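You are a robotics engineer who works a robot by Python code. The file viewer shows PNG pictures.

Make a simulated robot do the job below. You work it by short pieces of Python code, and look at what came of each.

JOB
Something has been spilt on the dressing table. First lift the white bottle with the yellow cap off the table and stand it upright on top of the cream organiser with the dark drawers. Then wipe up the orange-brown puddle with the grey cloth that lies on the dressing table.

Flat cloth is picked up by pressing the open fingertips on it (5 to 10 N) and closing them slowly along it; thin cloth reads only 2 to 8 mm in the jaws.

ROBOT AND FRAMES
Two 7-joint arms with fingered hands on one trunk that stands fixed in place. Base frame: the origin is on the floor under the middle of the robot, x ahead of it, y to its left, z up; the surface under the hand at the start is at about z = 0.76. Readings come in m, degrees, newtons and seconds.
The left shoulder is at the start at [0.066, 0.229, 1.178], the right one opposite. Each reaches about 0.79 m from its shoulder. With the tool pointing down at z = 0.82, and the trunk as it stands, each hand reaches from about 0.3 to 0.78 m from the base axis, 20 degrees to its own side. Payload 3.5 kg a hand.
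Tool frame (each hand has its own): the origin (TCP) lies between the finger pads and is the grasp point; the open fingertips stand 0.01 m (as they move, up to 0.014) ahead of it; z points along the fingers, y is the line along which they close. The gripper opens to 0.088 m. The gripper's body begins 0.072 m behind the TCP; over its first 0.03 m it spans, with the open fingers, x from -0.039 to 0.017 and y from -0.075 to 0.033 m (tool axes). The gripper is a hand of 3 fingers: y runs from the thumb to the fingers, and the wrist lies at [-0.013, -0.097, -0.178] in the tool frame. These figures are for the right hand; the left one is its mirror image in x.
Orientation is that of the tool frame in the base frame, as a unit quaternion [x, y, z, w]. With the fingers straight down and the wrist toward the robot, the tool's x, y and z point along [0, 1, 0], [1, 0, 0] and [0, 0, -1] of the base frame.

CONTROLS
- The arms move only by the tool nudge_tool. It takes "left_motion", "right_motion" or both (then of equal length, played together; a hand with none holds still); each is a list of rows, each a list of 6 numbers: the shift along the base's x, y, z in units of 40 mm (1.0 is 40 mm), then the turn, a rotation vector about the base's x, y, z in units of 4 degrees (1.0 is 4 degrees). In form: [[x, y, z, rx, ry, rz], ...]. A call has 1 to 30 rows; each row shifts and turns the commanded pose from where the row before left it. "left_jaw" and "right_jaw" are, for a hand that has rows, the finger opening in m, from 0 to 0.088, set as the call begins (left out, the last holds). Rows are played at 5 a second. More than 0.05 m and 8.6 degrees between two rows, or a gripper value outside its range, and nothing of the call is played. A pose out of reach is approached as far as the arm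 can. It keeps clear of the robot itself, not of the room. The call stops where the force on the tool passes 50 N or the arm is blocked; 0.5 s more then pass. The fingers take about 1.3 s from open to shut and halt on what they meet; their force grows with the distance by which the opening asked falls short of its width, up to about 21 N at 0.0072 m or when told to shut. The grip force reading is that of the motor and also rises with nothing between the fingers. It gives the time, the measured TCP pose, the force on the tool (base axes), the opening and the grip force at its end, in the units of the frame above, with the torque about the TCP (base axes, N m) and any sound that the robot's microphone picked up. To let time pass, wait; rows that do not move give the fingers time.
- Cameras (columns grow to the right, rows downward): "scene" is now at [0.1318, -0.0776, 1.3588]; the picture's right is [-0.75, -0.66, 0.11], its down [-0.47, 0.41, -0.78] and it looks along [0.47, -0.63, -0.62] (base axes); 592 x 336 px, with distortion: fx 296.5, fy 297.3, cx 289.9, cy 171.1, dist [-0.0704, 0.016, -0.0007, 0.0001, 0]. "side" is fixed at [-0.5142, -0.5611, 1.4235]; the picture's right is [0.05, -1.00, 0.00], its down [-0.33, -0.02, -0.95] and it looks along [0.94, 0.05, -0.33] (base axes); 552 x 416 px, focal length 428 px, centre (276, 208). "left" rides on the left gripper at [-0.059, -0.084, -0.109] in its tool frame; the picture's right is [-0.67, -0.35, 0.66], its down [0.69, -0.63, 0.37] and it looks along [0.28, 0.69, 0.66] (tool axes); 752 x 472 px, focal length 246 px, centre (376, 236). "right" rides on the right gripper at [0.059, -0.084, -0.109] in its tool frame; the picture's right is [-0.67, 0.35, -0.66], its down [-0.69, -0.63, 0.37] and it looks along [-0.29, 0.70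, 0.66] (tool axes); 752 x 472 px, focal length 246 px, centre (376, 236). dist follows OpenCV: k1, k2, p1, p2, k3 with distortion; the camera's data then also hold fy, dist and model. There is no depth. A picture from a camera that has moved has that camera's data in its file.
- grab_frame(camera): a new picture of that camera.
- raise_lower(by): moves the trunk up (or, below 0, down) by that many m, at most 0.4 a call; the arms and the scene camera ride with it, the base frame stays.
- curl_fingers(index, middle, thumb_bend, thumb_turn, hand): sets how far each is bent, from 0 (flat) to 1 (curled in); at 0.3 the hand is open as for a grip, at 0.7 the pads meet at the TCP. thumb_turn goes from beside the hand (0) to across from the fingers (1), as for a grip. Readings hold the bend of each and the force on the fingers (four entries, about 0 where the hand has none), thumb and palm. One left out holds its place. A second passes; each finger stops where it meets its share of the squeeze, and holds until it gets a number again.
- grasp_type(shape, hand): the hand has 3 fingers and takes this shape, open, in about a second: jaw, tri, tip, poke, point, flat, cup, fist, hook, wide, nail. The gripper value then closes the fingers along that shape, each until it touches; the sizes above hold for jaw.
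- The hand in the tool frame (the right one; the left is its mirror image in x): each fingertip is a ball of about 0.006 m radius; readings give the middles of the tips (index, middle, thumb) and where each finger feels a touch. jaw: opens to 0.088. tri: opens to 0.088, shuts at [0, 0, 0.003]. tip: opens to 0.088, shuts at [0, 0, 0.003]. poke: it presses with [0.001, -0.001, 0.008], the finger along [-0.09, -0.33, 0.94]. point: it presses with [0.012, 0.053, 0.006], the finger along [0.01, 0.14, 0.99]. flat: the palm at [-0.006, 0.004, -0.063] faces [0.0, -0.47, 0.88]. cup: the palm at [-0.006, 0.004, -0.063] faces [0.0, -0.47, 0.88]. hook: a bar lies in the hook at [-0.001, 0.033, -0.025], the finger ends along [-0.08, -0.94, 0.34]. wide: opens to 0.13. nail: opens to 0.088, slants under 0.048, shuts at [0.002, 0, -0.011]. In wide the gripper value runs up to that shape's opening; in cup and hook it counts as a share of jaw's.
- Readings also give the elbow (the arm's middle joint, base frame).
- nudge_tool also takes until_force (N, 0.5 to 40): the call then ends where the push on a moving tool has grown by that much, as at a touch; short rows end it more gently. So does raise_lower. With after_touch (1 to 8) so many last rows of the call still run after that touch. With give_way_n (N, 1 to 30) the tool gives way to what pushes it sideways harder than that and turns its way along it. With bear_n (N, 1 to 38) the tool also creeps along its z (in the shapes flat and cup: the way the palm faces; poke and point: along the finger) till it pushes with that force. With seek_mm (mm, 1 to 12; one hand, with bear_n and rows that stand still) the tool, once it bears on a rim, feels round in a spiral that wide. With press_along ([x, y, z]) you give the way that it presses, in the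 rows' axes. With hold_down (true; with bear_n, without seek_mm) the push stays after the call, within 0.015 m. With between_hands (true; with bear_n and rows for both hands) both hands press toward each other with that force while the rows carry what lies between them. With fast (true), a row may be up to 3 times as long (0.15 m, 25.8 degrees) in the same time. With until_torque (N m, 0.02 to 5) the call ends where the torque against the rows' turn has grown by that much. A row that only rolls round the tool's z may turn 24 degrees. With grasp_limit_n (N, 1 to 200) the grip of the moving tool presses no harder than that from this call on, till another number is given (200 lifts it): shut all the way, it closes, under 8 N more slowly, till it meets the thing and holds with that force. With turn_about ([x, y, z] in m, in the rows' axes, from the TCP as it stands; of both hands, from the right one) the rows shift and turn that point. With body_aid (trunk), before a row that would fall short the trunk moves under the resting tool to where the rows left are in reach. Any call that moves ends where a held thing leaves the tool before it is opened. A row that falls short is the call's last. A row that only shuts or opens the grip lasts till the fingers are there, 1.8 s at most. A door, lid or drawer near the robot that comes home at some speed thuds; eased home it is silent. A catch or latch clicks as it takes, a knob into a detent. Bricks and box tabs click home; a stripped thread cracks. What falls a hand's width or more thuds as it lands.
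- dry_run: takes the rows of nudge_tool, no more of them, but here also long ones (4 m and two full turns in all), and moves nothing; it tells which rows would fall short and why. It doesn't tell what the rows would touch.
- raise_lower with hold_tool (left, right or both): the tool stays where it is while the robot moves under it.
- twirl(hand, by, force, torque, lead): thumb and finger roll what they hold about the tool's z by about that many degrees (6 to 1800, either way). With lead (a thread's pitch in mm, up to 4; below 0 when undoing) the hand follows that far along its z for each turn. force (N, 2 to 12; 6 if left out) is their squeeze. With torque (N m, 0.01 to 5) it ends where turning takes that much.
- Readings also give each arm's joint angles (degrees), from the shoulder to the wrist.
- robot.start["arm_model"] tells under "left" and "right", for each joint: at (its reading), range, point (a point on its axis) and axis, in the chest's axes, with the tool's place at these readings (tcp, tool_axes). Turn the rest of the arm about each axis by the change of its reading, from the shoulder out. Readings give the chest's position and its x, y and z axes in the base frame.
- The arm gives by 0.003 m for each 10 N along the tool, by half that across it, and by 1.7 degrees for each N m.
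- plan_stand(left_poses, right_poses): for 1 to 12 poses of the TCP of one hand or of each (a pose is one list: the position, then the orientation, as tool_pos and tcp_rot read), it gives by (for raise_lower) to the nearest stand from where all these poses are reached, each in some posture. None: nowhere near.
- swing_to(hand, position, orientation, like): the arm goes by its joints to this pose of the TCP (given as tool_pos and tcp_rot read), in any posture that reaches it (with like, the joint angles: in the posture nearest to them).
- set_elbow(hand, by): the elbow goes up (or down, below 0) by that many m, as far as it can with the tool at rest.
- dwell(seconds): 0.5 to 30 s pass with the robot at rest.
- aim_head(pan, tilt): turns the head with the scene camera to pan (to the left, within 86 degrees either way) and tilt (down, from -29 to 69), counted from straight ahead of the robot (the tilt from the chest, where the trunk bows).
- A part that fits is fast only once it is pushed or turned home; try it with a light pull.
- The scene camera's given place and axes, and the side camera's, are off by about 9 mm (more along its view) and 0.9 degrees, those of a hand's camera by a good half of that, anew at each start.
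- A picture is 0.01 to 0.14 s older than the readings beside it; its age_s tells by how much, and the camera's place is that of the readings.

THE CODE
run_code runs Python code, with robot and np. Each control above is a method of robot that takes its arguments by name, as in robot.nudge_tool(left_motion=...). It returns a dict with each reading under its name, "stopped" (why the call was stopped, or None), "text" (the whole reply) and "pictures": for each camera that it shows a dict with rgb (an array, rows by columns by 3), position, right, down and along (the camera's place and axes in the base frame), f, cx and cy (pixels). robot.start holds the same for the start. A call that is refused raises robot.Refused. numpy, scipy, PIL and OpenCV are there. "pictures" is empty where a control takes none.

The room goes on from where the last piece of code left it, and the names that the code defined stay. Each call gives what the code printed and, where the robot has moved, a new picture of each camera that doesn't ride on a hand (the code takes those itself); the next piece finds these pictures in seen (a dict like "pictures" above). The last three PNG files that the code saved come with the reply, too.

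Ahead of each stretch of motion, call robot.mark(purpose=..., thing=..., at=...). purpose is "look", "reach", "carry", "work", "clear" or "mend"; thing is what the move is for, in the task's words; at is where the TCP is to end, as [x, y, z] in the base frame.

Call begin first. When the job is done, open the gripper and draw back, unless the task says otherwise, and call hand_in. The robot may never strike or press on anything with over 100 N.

Request:
begin()

```text
The code runs in /workdir/runs/start0.
time: 0.0
left_tool_pos: [0.3988, -0.0779, 1.3401]
left_tcp_rot: [0.707, 0.707, 0.0, 0.0]
left_ft_force: [0.5, 0.2, -0.4]
left_ft_torque: [0.04, -0.01, -0.01]
left_width: 0.0876
left_grasp_force: 0.0
left_shape: jaw
left_bend: [0.3, 0.3, 0.3, 0.97]
left_finger forces: [0.1, 0.0, 0.1, 0.0, 0.0, 0.1]
left_fingertips: [[-0.0051, 0.0491, 0.0019], [0.0094, 0.0502, 0.0031], [-0.0003, -0.0498, 0.0012]]
left_joint angles: [153.5, 33.2, -83.7, 73.4, 147.7, -115.9, 112.1]
left_elbow: [0.2313, 0.2006, 1.4288]
right_tool_pos: [0.387, -0.4083, 1.3499]
right_tcp_rot: [0.707, 0.707, 0.0, 0.0]
right_ft_force: [0.6, 0.6, 0.3]
right_ft_torque: [0.0, -0.02, 0.01]
right_width: 0.0875
right_grasp_force: 0.1
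right_shape: jaw
right_bend: [0.3, 0.3, 0.3, 0.97]
right_finger forces: [0.1, 0.0, 0.0, 0.0, 0.1, 0.0]
right_fingertips: [[0.0051, 0.0492, 0.0011], [-0.0093, 0.0496, 0.003], [-0.0007, -0.0503, 0.0011]]
right_joint angles: [110.5, 96.3, -39.7, 88.8, 157.2, -147.9, 83.8]
right_elbow: [0.1559, -0.4995, 1.2882]
trunk travel left (down, up): [-0.225, 0.23]
chest position: [0.016, -0.0022, 1.1488]
chest axes: [[0.9899, -0.0002, -0.1421], [0.0004, 1.0, 0.0018], [0.1421, -0.0018, 0.9899]]
head pan, tilt: [-48.8, 32.8]
at 0 s; pictures: scene, side
```

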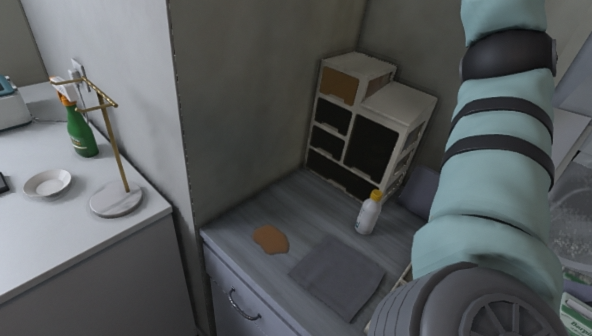

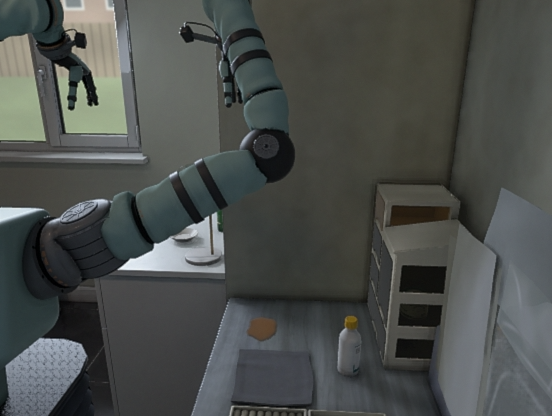

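```python
from PIL import Image
import cv2
print(robot.start.keys())
P=robot.start['pictures']
for k,v in P.items():
    print(k,{a:b for a,b in v.items() if a!='rgb'})
def save(p,name,s=2,crop=None):
    im=Image.fromarray(np.asarray(p['rgb']).astype(np.uint8))
    if crop: im=im.crop(crop)
    im=im.resize((int(im.width*s),int(im.height*s)),Image.BICUBIC); im.save(name)
save(P['scene'],'a.png',4,(180,30,480,336))
save(P['side'],'b.png',4,(180,160,552,416))
r=robot.grab_frame(camera='right')
print(r.keys())
pr=r['pictures']['right']
print({a:b for a,b in pr.items() if a!='rgb'})
save(pr,'c.png',2)
print(robot.start['arm_model'])
```

```text
dict_keys(['stopped', 'text', 'time', 'left_tool_pos', 'left_tcp_rot', 'left_ft_force', 'left_ft_torque', 'left_width', 'left_grasp_force', 'left_shape', 'left_bend', 'left_finger forces', 'left_fingertips', 'left_joint angles', 'left_elbow', 'right_tool_pos', 'right_tcp_rot', 'right_ft_force', 'right_ft_torque', 'right_width', 'right_grasp_force', 'right_shape', 'right_bend', 'right_finger forces', 'right_fingertips', 'right_joint angles', 'right_elbow', 'trunk travel left (down, up)', 'chest position', 'chest axes', 'head pan, tilt', 'pictures', 'arm_model'])
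scene {'position': array([ 0.1318, -0.0776,  1.3588]), 'right': array([-0.7451, -0.6586,  0.1057]), 'down': array([-0.4728,  0.4096, -0.7802]), 'along': array([ 0.4705, -0.6313, -0.6165]), 'f': 296.5, 'cx': 289.9, 'cy': 171.1, 'fy': 297.3, 'dist': array([-0.0704,  0.016 , -0.0007,  0.0001,  0.    ]), 'model': 'radial', 'age_s': 0.04}
right {'position': array([ 0.3022, -0.3485,  1.4593]), 'right': array([ 0.3492, -0.6702,  0.6548]), 'down': array([-0.6295, -0.6855, -0.3658]), 'along': array([ 0.6941, -0.2844, -0.6612]), 'f': 246.2, 'cx': 376.0, 'cy': 236.0, 'age_s': 0.029}
left {'position': array([ 0.3144, -0.1365,  1.4478]), 'right': array([-0.3496, -0.6704, -0.6546]), 'down': array([-0.6295,  0.6855, -0.3659]), 'along': array([ 0.694 ,  0.2841, -0.6616]), 'f': 246.2, 'cx': 376.0, 'cy': 236.0, 'age_s': 0.035}
side {'position': array([-0.5142, -0.5611,  1.4235]), 'right': array([ 0.0539, -0.9985,  0.    ]), 'down': array([-0.3261, -0.0176, -0.9452]), 'along': array([ 0.9438,  0.051 , -0.3265]), 'f': 427.8, 'cx': 276.0, 'cy': 208.0, 'age_s': 0.068}
dict_keys(['stopped', 'text', 'taken', 'pictures'])
{'position': array([ 0.3022, -0.3485,  1.4593]), 'right': array([ 0.3492, -0.6702,  0.6548]), 'down': array([-0.6295, -0.6855, -0.3658]), 'along': array([ 0.6941, -0.2844, -0.6612]), 'f': 246.2, 'cx': 376.0, 'cy': 236.0, 'age_s': 0.029}
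{'left': {'at': [153.55, 33.15, -83.66, 73.37, 147.67, -115.92, 112.14], 'range': [[-66.0, 170.0], [-23.0, 147.0], [-147.0, 147.0], [2.0, 144.0], [-164.0, 164.0], [-164.0, 164.0], [-172.0, 172.0]], 'point': [[0.0372, 0.175, 0.0006], [0.046, 0.2313, 0.0366], [0.0845, 0.2322, 0.1183], [0.175, 0.2054, 0.309], [0.1997, 0.1266, 0.3577], [0.2277, -0.0591, 0.4081], [0.2667, -0.0592, 0.3694]], 'axis': [[0.0005, -0.9559, -0.2938], [-0.8963, -0.1307, 0.4237], [-0.4262, -0.0099, -0.9046], [0.9044, 0.0204, -0.4263], [-0.1437, 0.9551, -0.2591], [-0.9197, 0.3259, -0.219], [-0.7105, 0.0027, 0.7037]], 'slides': [False, False, False, False, False, False, False], 'tcp': [0.3491, -0.0724, 0.2461], 'tool_axes': [[0.0004, 1.0, -0.0035], [0.9896, 0.0001, 0.1439], [0.1439, -0.0035, -0.9896]]}, 'right': {'at': [110.5, 96.32, -39.7, 88.83, 157.19, -147.86, 83.82], 'range': [[-66.0, 170.0], [-23.0, 147.0], [-147.0, 147.0], [2.0, 144.0], [-164.0, 164.0], [-164.0, 164.0], [-172.0, 172.0]], 'point': [[0.0371, -0.171, 0.0012], [0.0557, -0.2304, 0.027], [0.0716, -0.3133, 0.0591], [0.1177, -0.4955, 0.159], [0.1518, -0.4879, 0.2483], [0.214, -0.4149, 0.4174], [0.2532, -0.415, 0.3787]], 'axis': [[-0.0009, -0.9548, 0.2972], [0.3522, -0.2785, -0.8935], [0.1756, -0.9181, 0.3553], [-0.9323, -0.0391, 0.3597], [0.3199, 0.3755, 0.8699], [0.9609, -0.0918, 0.2613], [0.7114, -0.0027, -0.7028]], 'slides': [False, False, False, False, False, False, False], 'tcp': [0.3357, -0.4028, 0.2555], 'tool_axes': [[-0.0003, 1.0, -0.0041], [0.9894, 0.0009, 0.1452], [0.1452, -0.004, -0.9894]]}}
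at 0 s; pictures: a.png, b.png, c.png
```

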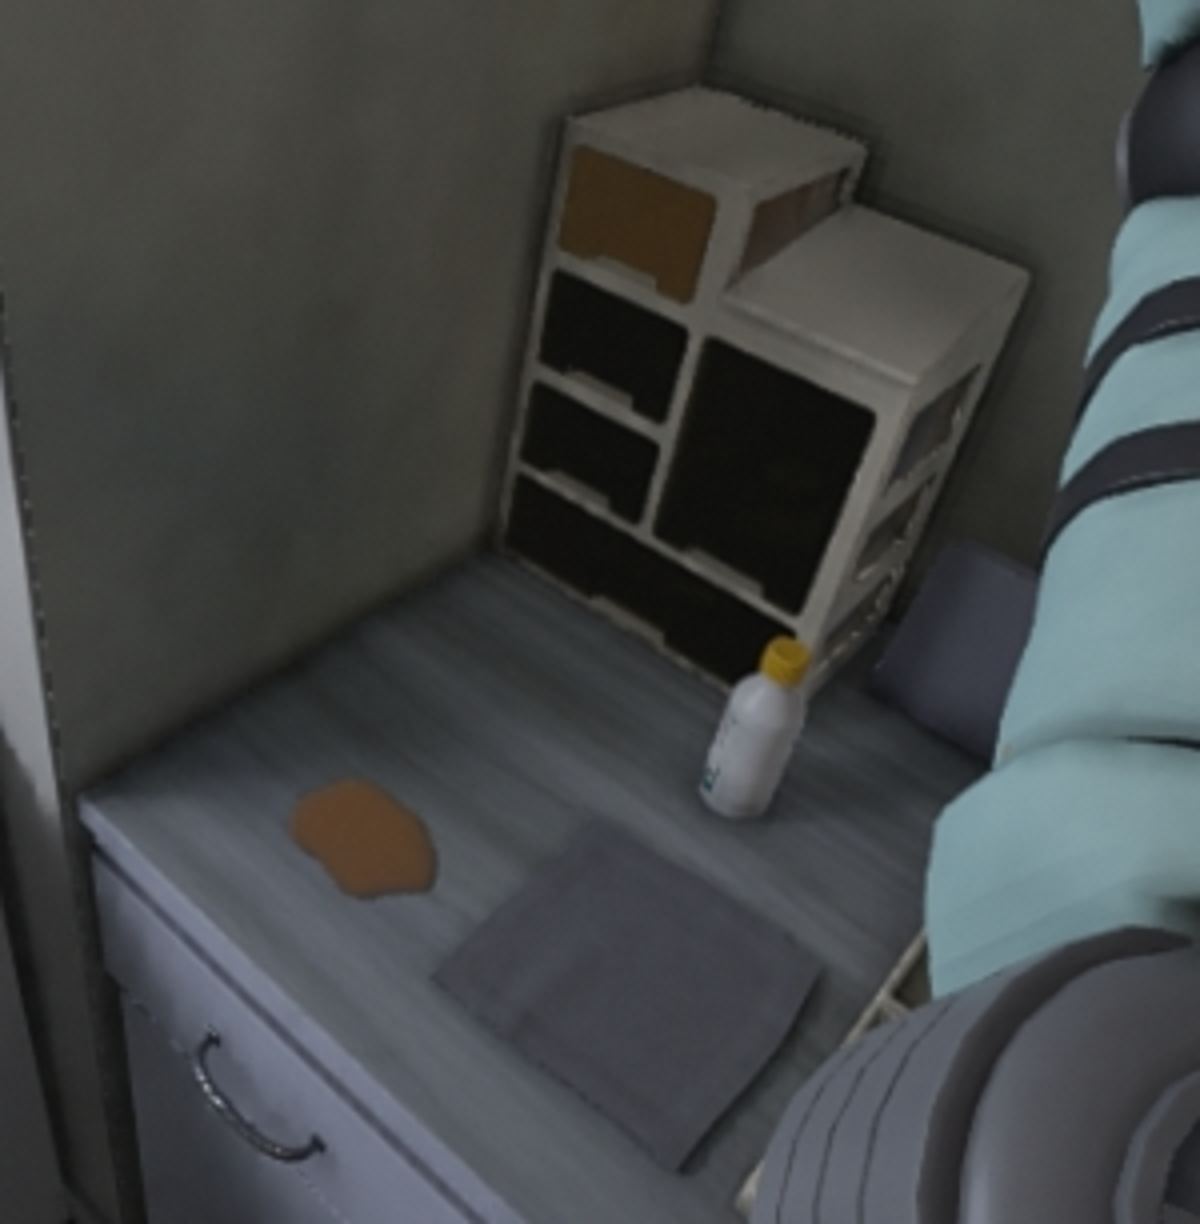

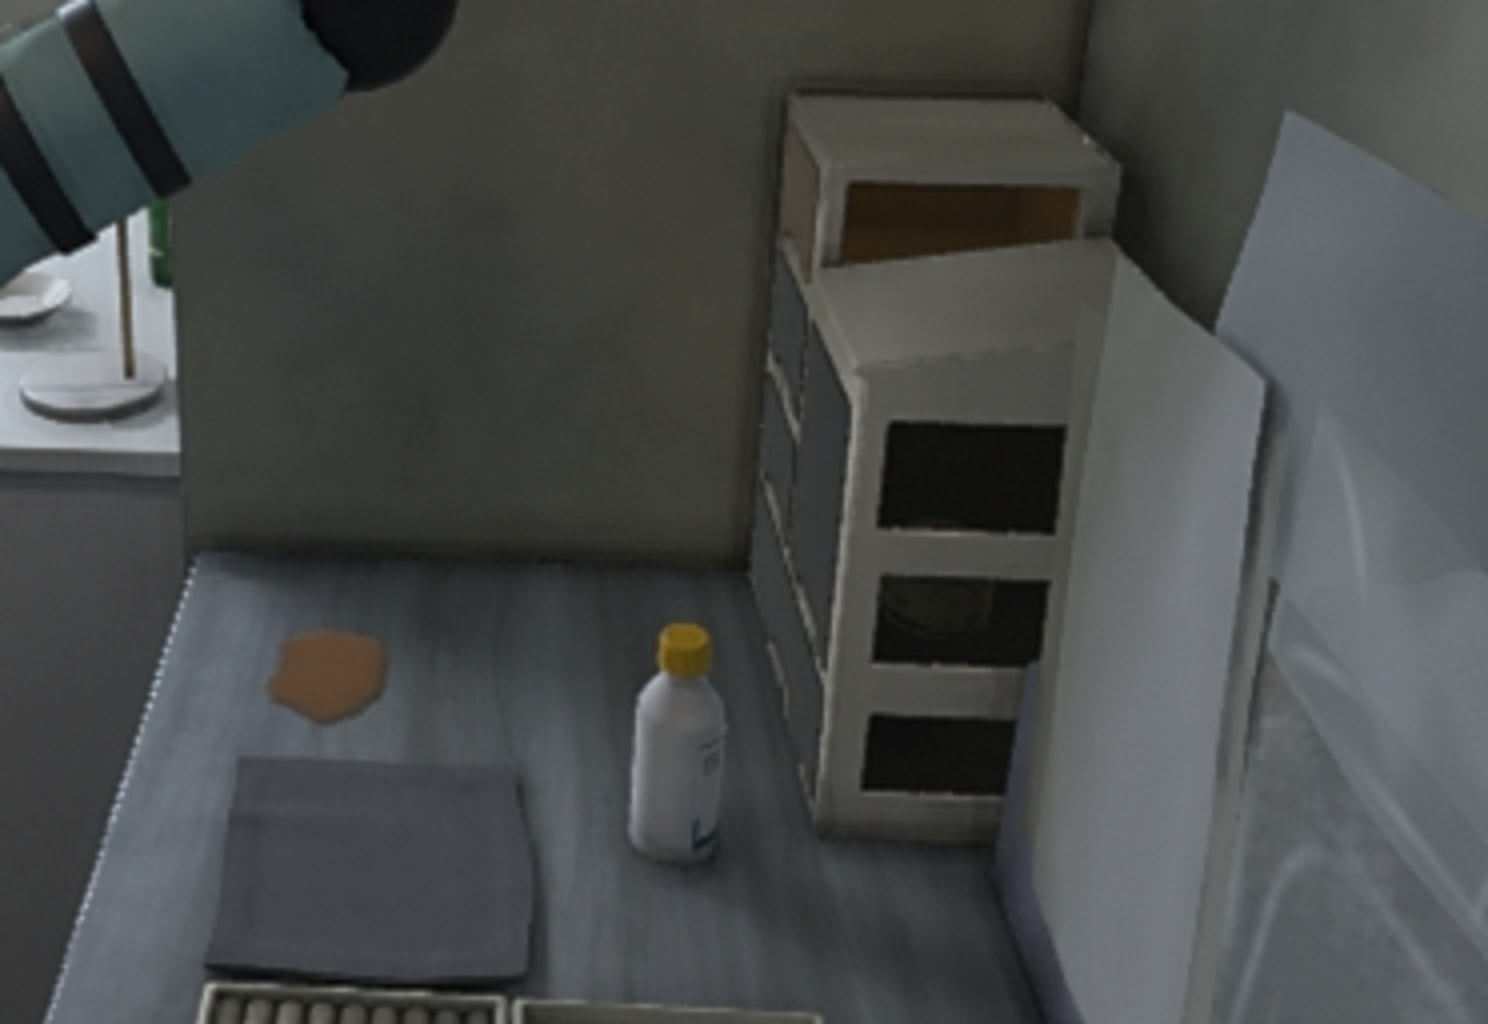

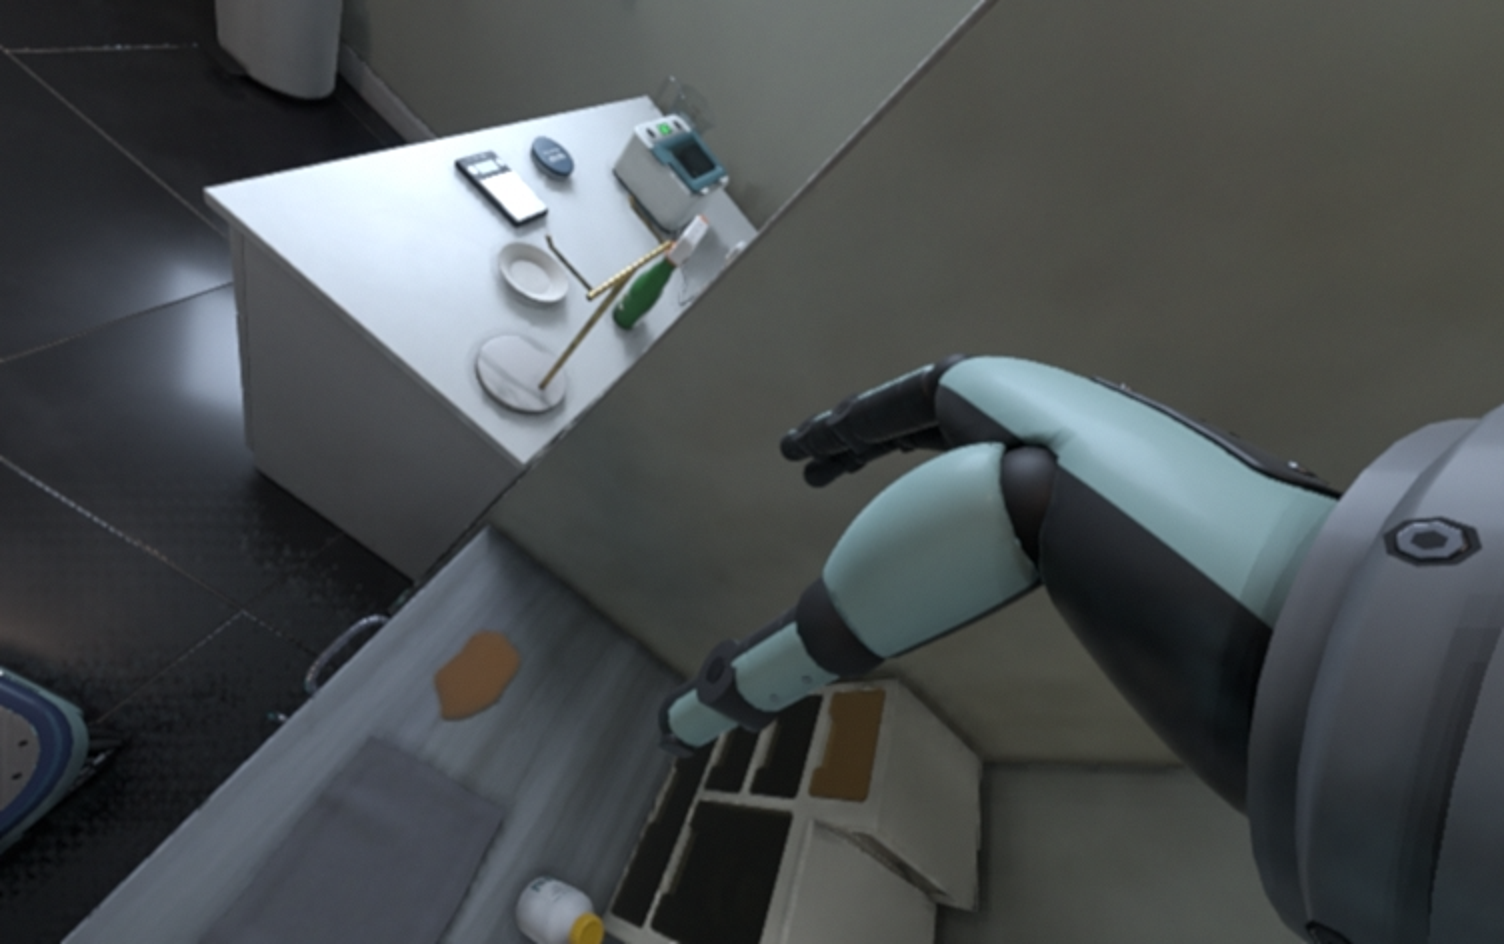

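```python
from scipy.spatial.transform import Rotation as Rot
pl=robot.grab_frame(camera='left')['pictures']['left']
def ray(p,u,v):
    f=p['f'];fy=p.get('fy',f)
    if 'dist' in p and p['dist'] is not None:
        K=np.array([[f,0,p['cx']],[0,fy,p['cy']],[0,0,1]])
        x,y=cv2.undistortPoints(np.array([[[u,v]]],float),K,np.array(p['dist'],float))[0,0]
    else:
        x=(u-p['cx'])/f;y=(v-p['cy'])/fy
    d=np.array(p['right'])*x+np.array(p['down'])*y+np.array(p['along'])
    return np.array(p['position']),d/np.linalg.norm(d)
def proj(p,X):
    X=np.atleast_2d(np.array(X,float))-p['position']
    c=np.stack([X@p['right'],X@p['down'],X@p['along']],1)
    f=p['f'];fy=p.get('fy',f)
    K=np.array([[f,0,p['cx']],[0,fy,p['cy']],[0,0,1]])
    d=np.array(p['dist'],float) if 'dist' in p else np.zeros(5)
    return cv2.projectPoints(c,np.zeros(3),np.zeros(3),K,d)[0][:,0]
def tri(*obs):
    A=np.zeros((3,3));b=np.zeros(3);R=[]
    for p,u,v in obs:
        o,d=ray(p,u,v);M=np.eye(3)-np.outer(d,d);A+=M;b+=M@o;R.append((o,M))
    X=np.linalg.solve(A,b)
    return X.round(4),[round(float(np.linalg.norm(M@(X-o))),4) for o,M in R]
def onz(p,u,v,z):
    o,d=ray(p,u,v);return (o+d*(z-o[2])/d[2]).round(4)
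S=P['scene'];D=P['side']
a=lambda u,v:(S,180+u/4-0.5+0.0,30+v/4-0.5)
b=lambda u,v:(D,180+u/4-0.5,160+v/4-0.5)
c=lambda u,v:(pr,u/2-0.5,v/2-0.5)
pts={
'cap top':[a(787,652),b(685,634),c(590,930)],
'puddle':[a(366,838),b(328,674),c(478,675)],
'cloth fl':[a(433,976),b(238,758),c(372,737)],
'cloth fr':[a(596,817),b(516,768),c(505,808)],
'cloth nr':[a(823,968),b(528,977)],
'cloth nl':[a(680,1170),b(207,968)],
'table corner':[a(80,797),b(197,553),c(487,526)],
'org top far front':[a(568,120),b(790,95),c(893,680)],
'org top far back':[a(700,86),b(1047,98),c(981,757)],
'org top near back':[a(866,146),b(1119,165),c(976,908)],
'org top near front':[a(745,187),b(826,165),c(880,828)],
'org low far front':[a(724,295),b(817,270)],
'org low far back':[a(853,205),b(1110,238)],
'org low near front':[a(912,380),b(860,372)],
'org bottom near front':[a(800,705),b(818,835)],
'org bottom far front':[a(498,547),b(750,570)],
}
for k,v in pts.items(): print(k,*tri(*v), tri(*v[:2])[0])
save(pl,'c.png',2)
save(P['scene'],'a.png',2.5)
save(P['side'],'b.png',2.5)
```

```text
cap top [ 0.2991 -0.6782  0.8829] [0.0082, 0.0073, 0.0011] [ 0.2985 -0.6774  0.8831]
puddle [ 0.4499 -0.4647  0.7452] [0.0075, 0.0084, 0.0016] [ 0.4524 -0.4652  0.7435]
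cloth fl [ 0.3489 -0.4173  0.7529] [0.0089, 0.0095, 0.0019] [ 0.3514 -0.4175  0.7509]
cloth fr [ 0.3541 -0.5871  0.7486] [0.0075, 0.009, 0.0017] [ 0.3547 -0.5883  0.7483]
cloth nr [ 0.1828 -0.5907  0.7525] [0.0085, 0.0085] [ 0.1828 -0.5907  0.7525]
cloth nl [ 0.1813 -0.4236  0.7511] [0.0095, 0.0095] [ 0.1813 -0.4236  0.7511]
table corner [ 0.6016 -0.35    0.7438] [0.0053, 0.0098, 0.0047] [ 0.6076 -0.3528  0.7397]
org top far front [ 0.5928 -0.7694  1.1122] [0.0034, 0.0027, 0.001] [ 0.5912 -0.7689  1.1124]
org top far back [ 0.5924 -0.9388  1.1147] [0.0074, 0.002, 0.0064] [ 0.5851 -0.934   1.1141]
org top near back [ 0.4459 -0.9349  1.115 ] [0.0075, 0.0026, 0.006] [ 0.4419 -0.9307  1.1138]
org top near front [ 0.4504 -0.7703  1.1139] [0.0052, 0.0036, 0.0081] [ 0.4494 -0.7664  1.1113]
org low far front [ 0.444  -0.7645  1.0438] [0.0051, 0.0051] [ 0.444  -0.7645  1.0438]
org low far back [ 0.4375 -0.93    1.0709] [0.0041, 0.0041] [ 0.4375 -0.93    1.0709]
org low near front [ 0.3083 -0.7624  1.0418] [0.0038, 0.0038] [ 0.3083 -0.7624  1.0418]
org bottom near front [ 0.2958 -0.7632  0.7654] [0.0017, 0.0017] [ 0.2958 -0.7632  0.7654]
org bottom far front [ 0.587  -0.7648  0.7514] [0.0061, 0.0061] [ 0.587  -0.7648  0.7514]
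at 0 s; pictures: c.png, a.png, b.png
```

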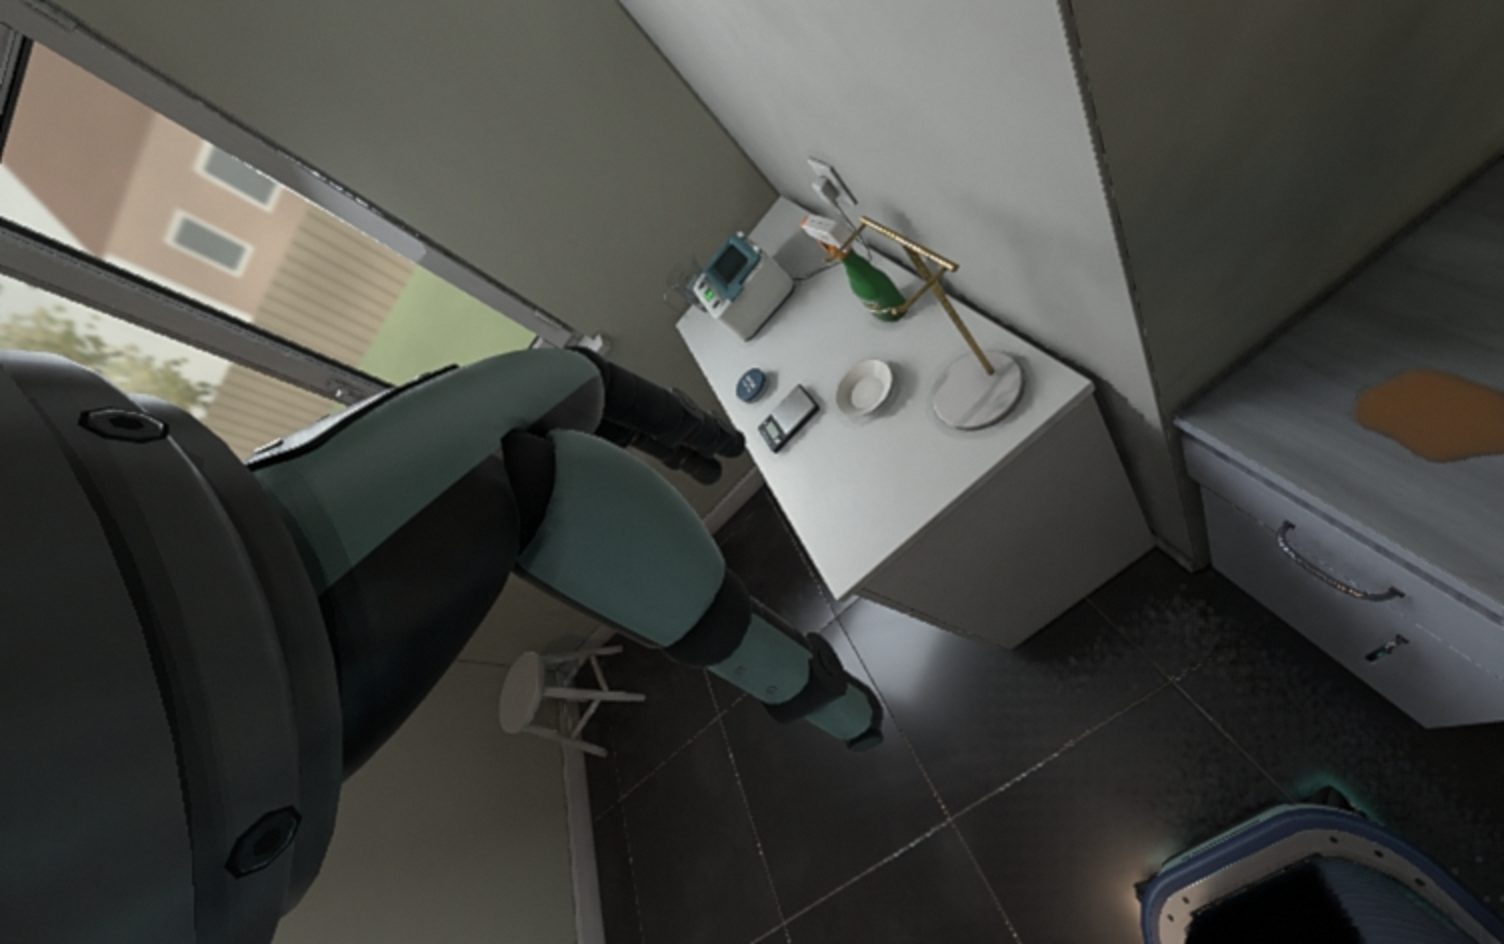

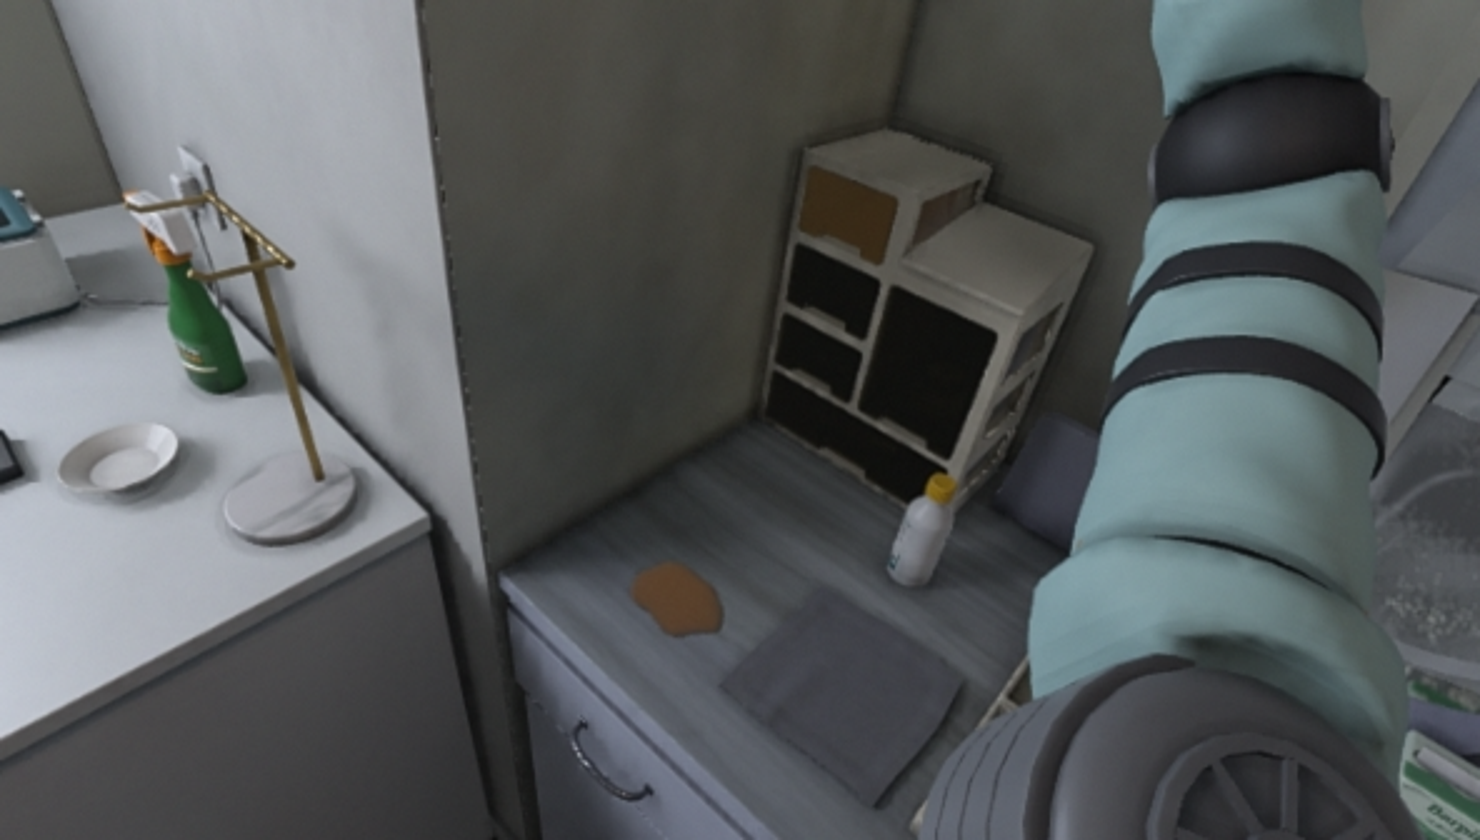

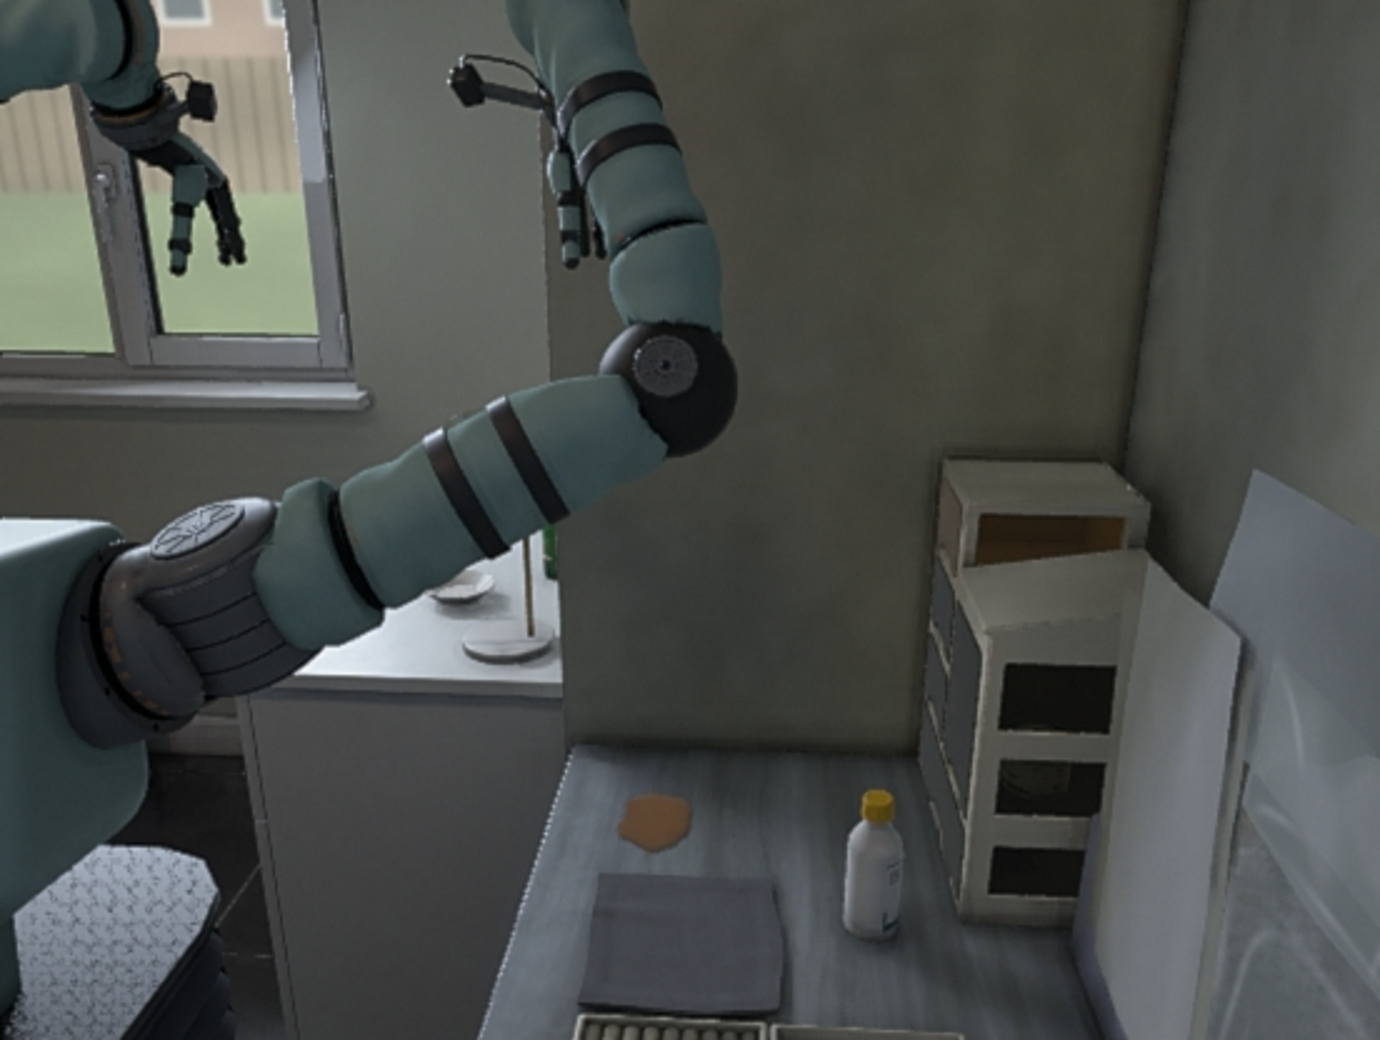

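```python
def zoom(p,name,box,s=8,marks=None,gain=1.0):
    im=np.asarray(p['rgb']).astype(np.float32)[box[1]:box[3],box[0]:box[2]]
    im=np.clip(im*gain,0,255).astype(np.uint8)
    im=cv2.resize(im,None,fx=s,fy=s,interpolation=cv2.INTER_CUBIC)
    im=np.ascontiguousarray(im)
    if marks is not None:
        for u,v in marks:
            cv2.drawMarker(im,(int(round((u-box[0]+.5)*s)),int(round((v-box[1]+.5)*s))),(255,0,0),cv2.MARKER_CROSS,10,1)
    if name: Image.fromarray(im).save(name)
    return im
st=robot.start
def tips(r,h):
    R=Rot.from_quat(r[h+'_tcp_rot']);return np.array(r[h+'_tool_pos'])+R.apply(np.array(r[h+'_fingertips']))
T=np.vstack([tips(st,'left'),tips(st,'right')])
print(proj(D,T))
zoom(D,'a.png',(50,70,260,125),7,proj(D,T),1.5)
i1=zoom(D,None,(320,305,380,385),10,None,1.5); i2=zoom(S,None,(340,175,400,255),10,None,1.5)
Image.fromarray(np.hstack([i1,i2])).save('b.png')
Tr=tips(st,'right');print(proj(pr,Tr))
zoom(pr,'c.png',(310,190,450,400),5,proj(pr,Tr),1.5)
```

```text
[[ 86.42716748 100.39781634]
 [ 80.44528972 100.87165499]
 [ 61.02416145 104.36104873]
 [227.00914036  96.56660012]
 [233.64918992  97.48115559]
 [221.70288275 100.66969782]]
[[391.04258638 227.27693627]
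 [401.8269322  241.10019256]
 [333.40381797 365.71390931]]
at 0 s; pictures: a.png, b.png, c.png
```

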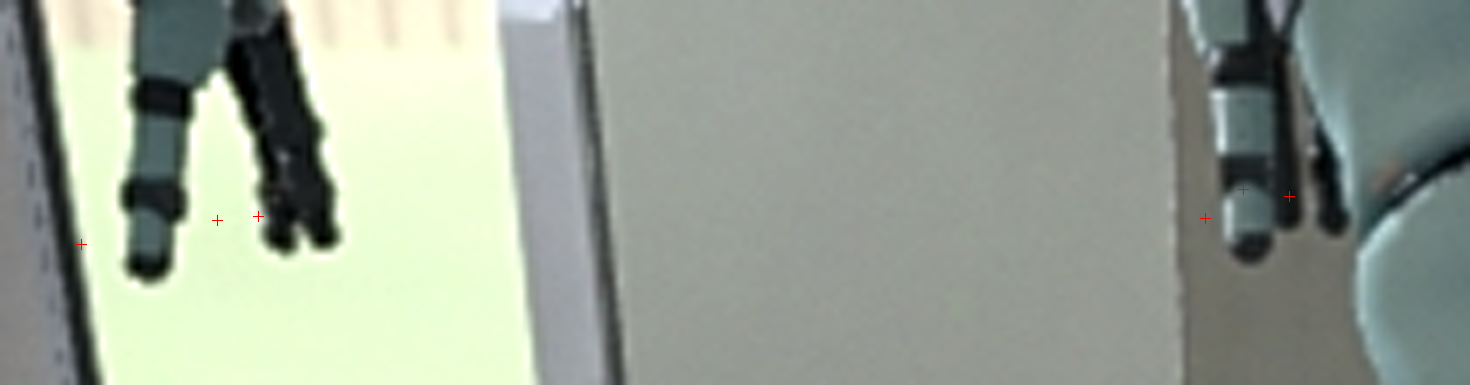

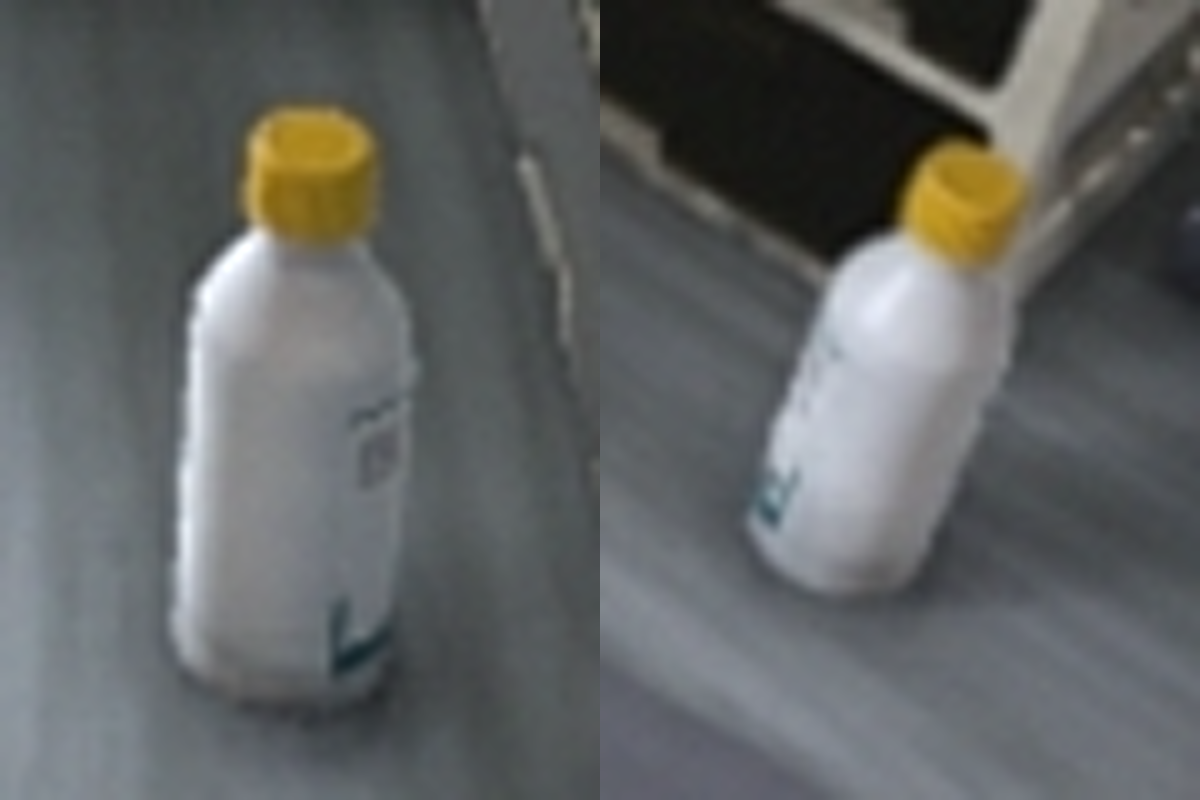

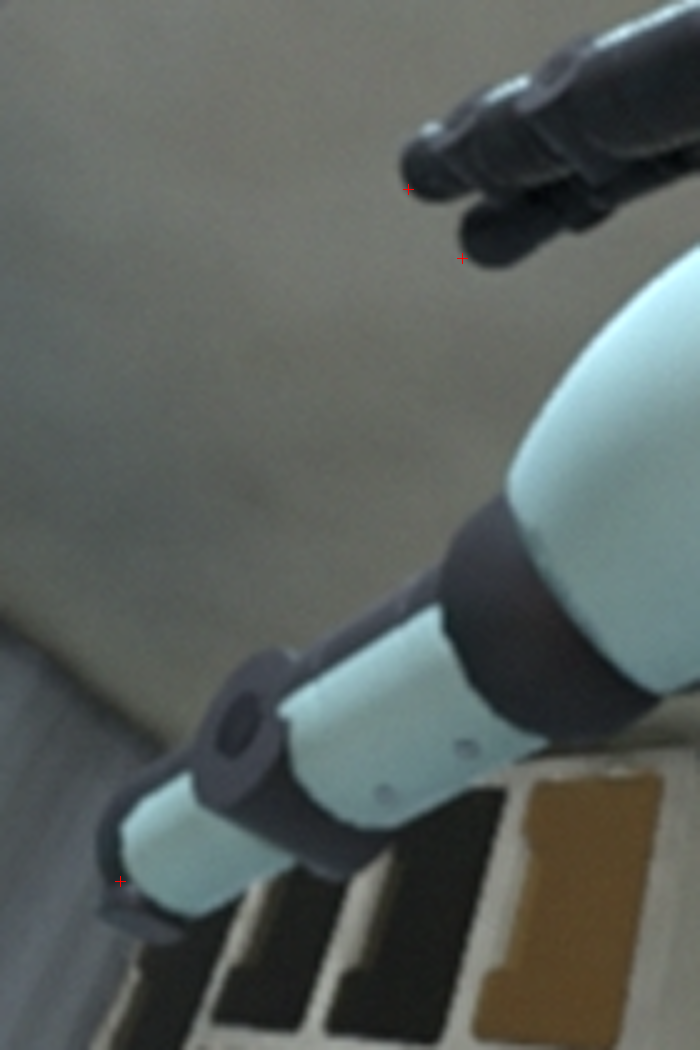

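```python
from scipy.optimize import least_squares
def corr(p,d):
    # d: 3 shift, 3 rotvec in camera axes
    Rm=np.stack([p['right'],p['down'],p['along']],1)
    U,_,Vt=np.linalg.svd(Rm);Rm=U@Vt
    q=dict(p);q['position']=np.array(p['position'])+Rm@d[:3]
    R2=Rm@Rot.from_rotvec(d[3:]).as_matrix()
    q['right'],q['down'],q['along']=R2[:,0],R2[:,1],R2[:,2];return q
def zz(p,box,s,u,v): return (p,box[0]+u/s-0.5,box[1]+v/s-0.5)
for p,n in ((S,'scene'),(D,'side'),(pr,'right'),(pl,'left')): p['name']=n
known=[]
for X,(u,v) in zip(T,[(322,232),(281,235),(148,260),(1287,212),(1332,218),(1249,243)]):
    known.append((X,zz(D,(50,70),7,u,v),0.6))
for X,(u,v),s in zip(Tr,[(432,168),(495,234),(158,868)],[1.5,1.5,4]):
    known.append((X,zz(pr,(310,190),5,u,v),s))
l=lambda u,v:(pl,u/2-0.5,v/2-0.5)
a2=lambda u,v:(S,u/2.5-0.5,v/2.5-0.5)
b2=lambda u,v:(D,u/2.5-0.5,v/2.5-0.5)
pts['cap top']=[zz(S,(340,175),10,970-600,176),zz(D,(320,305),10,312,138),c(591,931)]
pts['table corner'].append(l(1175,418))
pts['dish']=[a2(118,457),c(532,272),l(865,389)]
pts['stand foot']=[a2(319,477),b2(530,634),c(543,387),l(991,372)]
pts['counter corner']=[a2(430,515),l(1091,383)]
pts['counter corner2']=[c(206,189),l(838,597)]
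pts['stand bar']=[a2(291,264),c(590,297),l(956,267)]
pts.pop('org bottom near front',None)
pts['org top near front']=pts['org top near front'][:2]
groups={'table':['puddle','table corner','org bottom far front'],'cloth':['cloth fl','cloth fr','cloth nr','cloth nl'],'top':['org top far front','org top far back','org top near back','org top near front']}
cams=['scene','side','right','left']
sig={'scene':[.005,.005,.007]+[np.radians(.55)]*3,'side':[.005,.005,.007]+[np.radians(.55)]*3,'right':[.003,.003,.004]+[np.radians(.33)]*3,'left':[.003,.003,.004]+[np.radians(.33)]*3}
def BA(verbose=True):
    names=list(pts);X0=np.array([tri(*pts[k])[0] for k in names])
    def res(x,det=False):
        d={n:x[6*i:6*i+6] for i,n in enumerate(cams)};X=x[24:].reshape(-1,3);r=[];cache={}
        def cp(p):
            if id(p) not in cache: cache[id(p)]=corr(p,d[p['name']])
            return cache[id(p)]
        for n in cams: r+=list(d[n]/sig[n])
        for Xk,(p,u,v),s in known: r+=list((proj(cp(p),Xk)[0]-[u,v])/s)
        for k,Xk in zip(names,X):
            e=[(proj(cp(p),Xk)[0]-[u,v]) for p,u,v in pts[k]]
            if det: print(k,Xk.round(4),np.round(e,1).tolist())
            for q in e:r+=list(q/0.7)
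        for g in groups.values():
            z=np.array([X[names.index(k),2] for k in g]);r+=list((z-z.mean())/0.002)
        return np.array(r)
    o=least_squares(res,np.r_[np.zeros(24),X0.ravel()],loss='soft_l1',x_scale=0.01)
    if verbose: res(o.x,True)
    d={n:o.x[6*i:6*i+6] for i,n in enumerate(cams)}
    for n in cams: print(n,(d[n][:3]*1000).round(1),np.degrees(d[n][3:]).round(2))
    return d,dict(zip(names,o.x[24:].reshape(-1,3)))
dC,XP=BA()
```

```text
cap top [ 0.2956 -0.6722  0.8929] [[-0.2, -0.1], [-0.0, 0.1], [0.0, 0.1]]
puddle [ 0.4411 -0.46    0.759 ] [[0.5, -0.1], [0.2, -0.3], [-0.4, -0.3]]
cloth fl [ 0.3432 -0.4146  0.7621] [[0.3, -0.1], [0.3, 0.4], [-0.3, -0.6]]
cloth fr [ 0.3486 -0.5817  0.7606] [[-0.2, 0.1], [-0.7, -0.1], [0.7, 0.6]]
cloth nr [ 0.1798 -0.5884  0.7614] [[-0.1, 0.1], [0.1, -0.0]]
cloth nl [ 0.1761 -0.4219  0.7607] [[0.1, -0.0], [-0.1, -0.1]]
table corner [ 0.5876 -0.3463  0.7595] [[0.2, 0.3], [-0.2, -0.5], [0.3, 0.0], [0.0, 0.1]]
org top far front [ 0.5812 -0.7552  1.1224] [[0.4, 0.3], [-0.6, 0.4], [1.2, -0.3]]
org top far back [ 0.5847 -0.9244  1.1231] [[-0.7, -0.3], [0.1, 0.2], [-0.1, 0.3]]
org top near back [ 0.4415 -0.923   1.123 ] [[0.1, -0.5], [0.0, 0.3], [-0.2, -0.1]]
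org top near front [ 0.4453 -0.7564  1.1215] [[0.1, 0.4], [0.0, -1.1]]
org low far front [ 0.4403 -0.7556  1.0536] [[0.0, -0.4], [-0.1, 0.4]]
org low far back [ 0.4369 -0.9221  1.0802] [[0.0, -0.1], [-0.0, 0.1]]
org low near front [ 0.3072 -0.7558  1.0503] [[-0.0, 0.4], [0.1, -0.3]]
org bottom far front [ 0.5823 -0.7569  0.7619] [[-0.7, 0.2], [0.4, 0.4]]
dish [ 0.9164 -0.1184  0.8278] [[0.3, 0.1], [-0.0, -0.1], [-0.4, 0.0]]
stand foot [ 0.7766 -0.2593  0.8141] [[-0.1, 0.0], [0.4, -0.0], [-0.4, -0.1], [0.0, -0.2]]
counter corner [ 0.672  -0.3213  0.7966] [[-0.5, 0.2], [0.3, -0.2]]
counter corner2 [0.6644 0.1181 0.8121] [[-0.0, 0.0], [-0.0, -0.0]]
stand bar [ 0.6913 -0.2602  1.089 ] [[0.1, -0.6], [-0.0, 0.5], [-0.3, 0.5]]
scene [ 4.6 -3.7  1.7] [ 0.32 -0.08 -0.51]
side [ -2.4  -2.  -13. ] [ 0.07 -0.52 -0.27]
right [-3.5  2.6  1.4] [-0.12 -0.07  0.03]
left [-2.2  1.4  1.4] [-0.07 -0.14 -0.14]
at 0 s; pictures: none, as the robot has not moved
```

```python
C=lambda p,n=None: corr(p,dC[n or p['name']])
def cyl(cx,cy,prof):
    t=np.linspace(0,2*np.pi,16,endpoint=False)
    return np.vstack([np.stack([cx+r*np.cos(t),cy+r*np.sin(t),z+0*t],1) for r,z in prof])
B=cyl(0.2956,-0.672,[(0.0245,0.763),(0.0245,0.845),(0.0135,0.893)])
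i1=zoom(D,None,(320,305,380,385),10,proj(C(D),B),1.5); i2=zoom(S,None,(340,175,400,255),10,proj(C(S),B),1.5)
Image.fromarray(np.hstack([i1,i2])).save('b.png')
def sideR(az,pitch):
    az,pitch=np.radians([az,pitch])
    z=np.array([np.cos(az)*np.cos(pitch),np.sin(az)*np.cos(pitch),-np.sin(pitch)])
    y=np.array([np.sin(az),-np.cos(az),0]);x=np.cross(y,z)
    return Rot.from_matrix(np.stack([x,y,z],1))
def rows_from(poses):
    out=[]
    for (p0,R0),(p1,R1) in zip(poses[:-1],poses[1:]):
        out.append(list((np.array(p1)-p0)/0.04)+list(np.degrees((R1*R0.inv()).as_rotvec())/4))
    return [[float(x) for x in r] for r in out]
p0=np.array(st['right_tool_pos']);R0=Rot.from_quat(st['right_tcp_rot'])
for az,pt in ((-30,25),(-40,25),(-20,25)):
    Rg=sideR(az,pt);g=np.array([0.2956,-0.672,0.825]);pre=g-Rg.apply([0,0,0.1])
    W=[(p0,R0),(pre,Rg),(g,Rg),(g+[0,0,0.40],Rg),(np.array([0.505,-0.83,1.225]),Rg),(np.array([0.505,-0.83,1.187]),Rg)]
    r=robot.dry_run(right_motion=rows_from(W));print(az,pt,r)
print(onz(C(S),180+880/4,30+672/4,0.76),onz(C(D),180+205/4,160+985/4,0.79),onz(C(D),180+820/4,160+1015/4,0.79))
print(tri((C(S),180+925/4,30+932/4),(C(D),180+510/4,160+997/4)))
```

```text
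-30 25 {'stopped': None, 'text': 'right hand would fall short: row 1 (row 1: joint 4 at its end (1 is at the shoulder); short by 0.276 m and 65.0 degrees; another posture of the arm reaches the last pose; with body_aid the robot looks for a place from which the rows are in reach)\nright fingertips at the last pose, as now bent (base frame): [[0.482, -0.872, 1.193], [0.477, -0.871, 1.179], [0.529, -0.785, 1.188]]', 'right hand would fall short': 'row 1 (row 1: joint 4 at its end (1 is at the shoulder); short by 0.276 m and 65.0 degrees; another posture of the arm reaches the last pose; with body_aid the robot looks for a place from which the rows are in reach)', 'right fingertips at the last pose, as now bent (base frame)': [[0.482, -0.872, 1.193], [0.477, -0.871, 1.179], [0.529, -0.785, 1.188]], 'pictures': {}}
-40 25 {'stopped': None, 'text': 'right hand would fall short: row 1, 2 (row 1: joint 4 at its end (1 is at the shoulder); short by 0.307 m and 77.0 degrees; another posture of the arm reaches the last pose; with body_aid the robot looks for a place from which the rows are in reach)\nright fingertips at the last pose, as now bent (base frame): [[0.475, -0.868, 1.193], [0.47, -0.865, 1.179], [0.536, -0.79, 1.188]]', 'right hand would fall short': 'row 1, 2 (row 1: joint 4 at its end (1 is at the shoulder); short by 0.307 m and 77.0 degrees; another posture of the arm reaches the last pose; with body_aid the robot looks for a place from which the rows are in reach)', 'right fingertips at the last pose, as now bent (base frame)': [[0.475, -0.868, 1.193], [0.47, -0.865, 1.179], [0.536, -0.79, 1.188]], 'pictures': {}}
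-20 25 {'stopped': None, 'text': 'every row is in reach\nright fingertips at the last pose, as now bent (base frame): [[0.49, -0.875, 1.193], [0.485, -0.874, 1.179], [0.521, -0.781, 1.188]]', 'every row is in reach': '', 'right fingertips at the last pose, as now bent (base frame)': [[0.49, -0.875, 1.193], [0.485, -0.874, 1.179], [0.521, -0.781, 1.188]], 'pictures': {}}
[ 0.2741 -0.8743  0.76  ] [ 0.1328 -0.4302  0.79  ] [ 0.1335 -0.7273  0.79  ]
(array([ 0.1312, -0.5895,  0.814 ]), [0.0182, 0.0182])
at 0 s; pictures: scene, side, b.png
```

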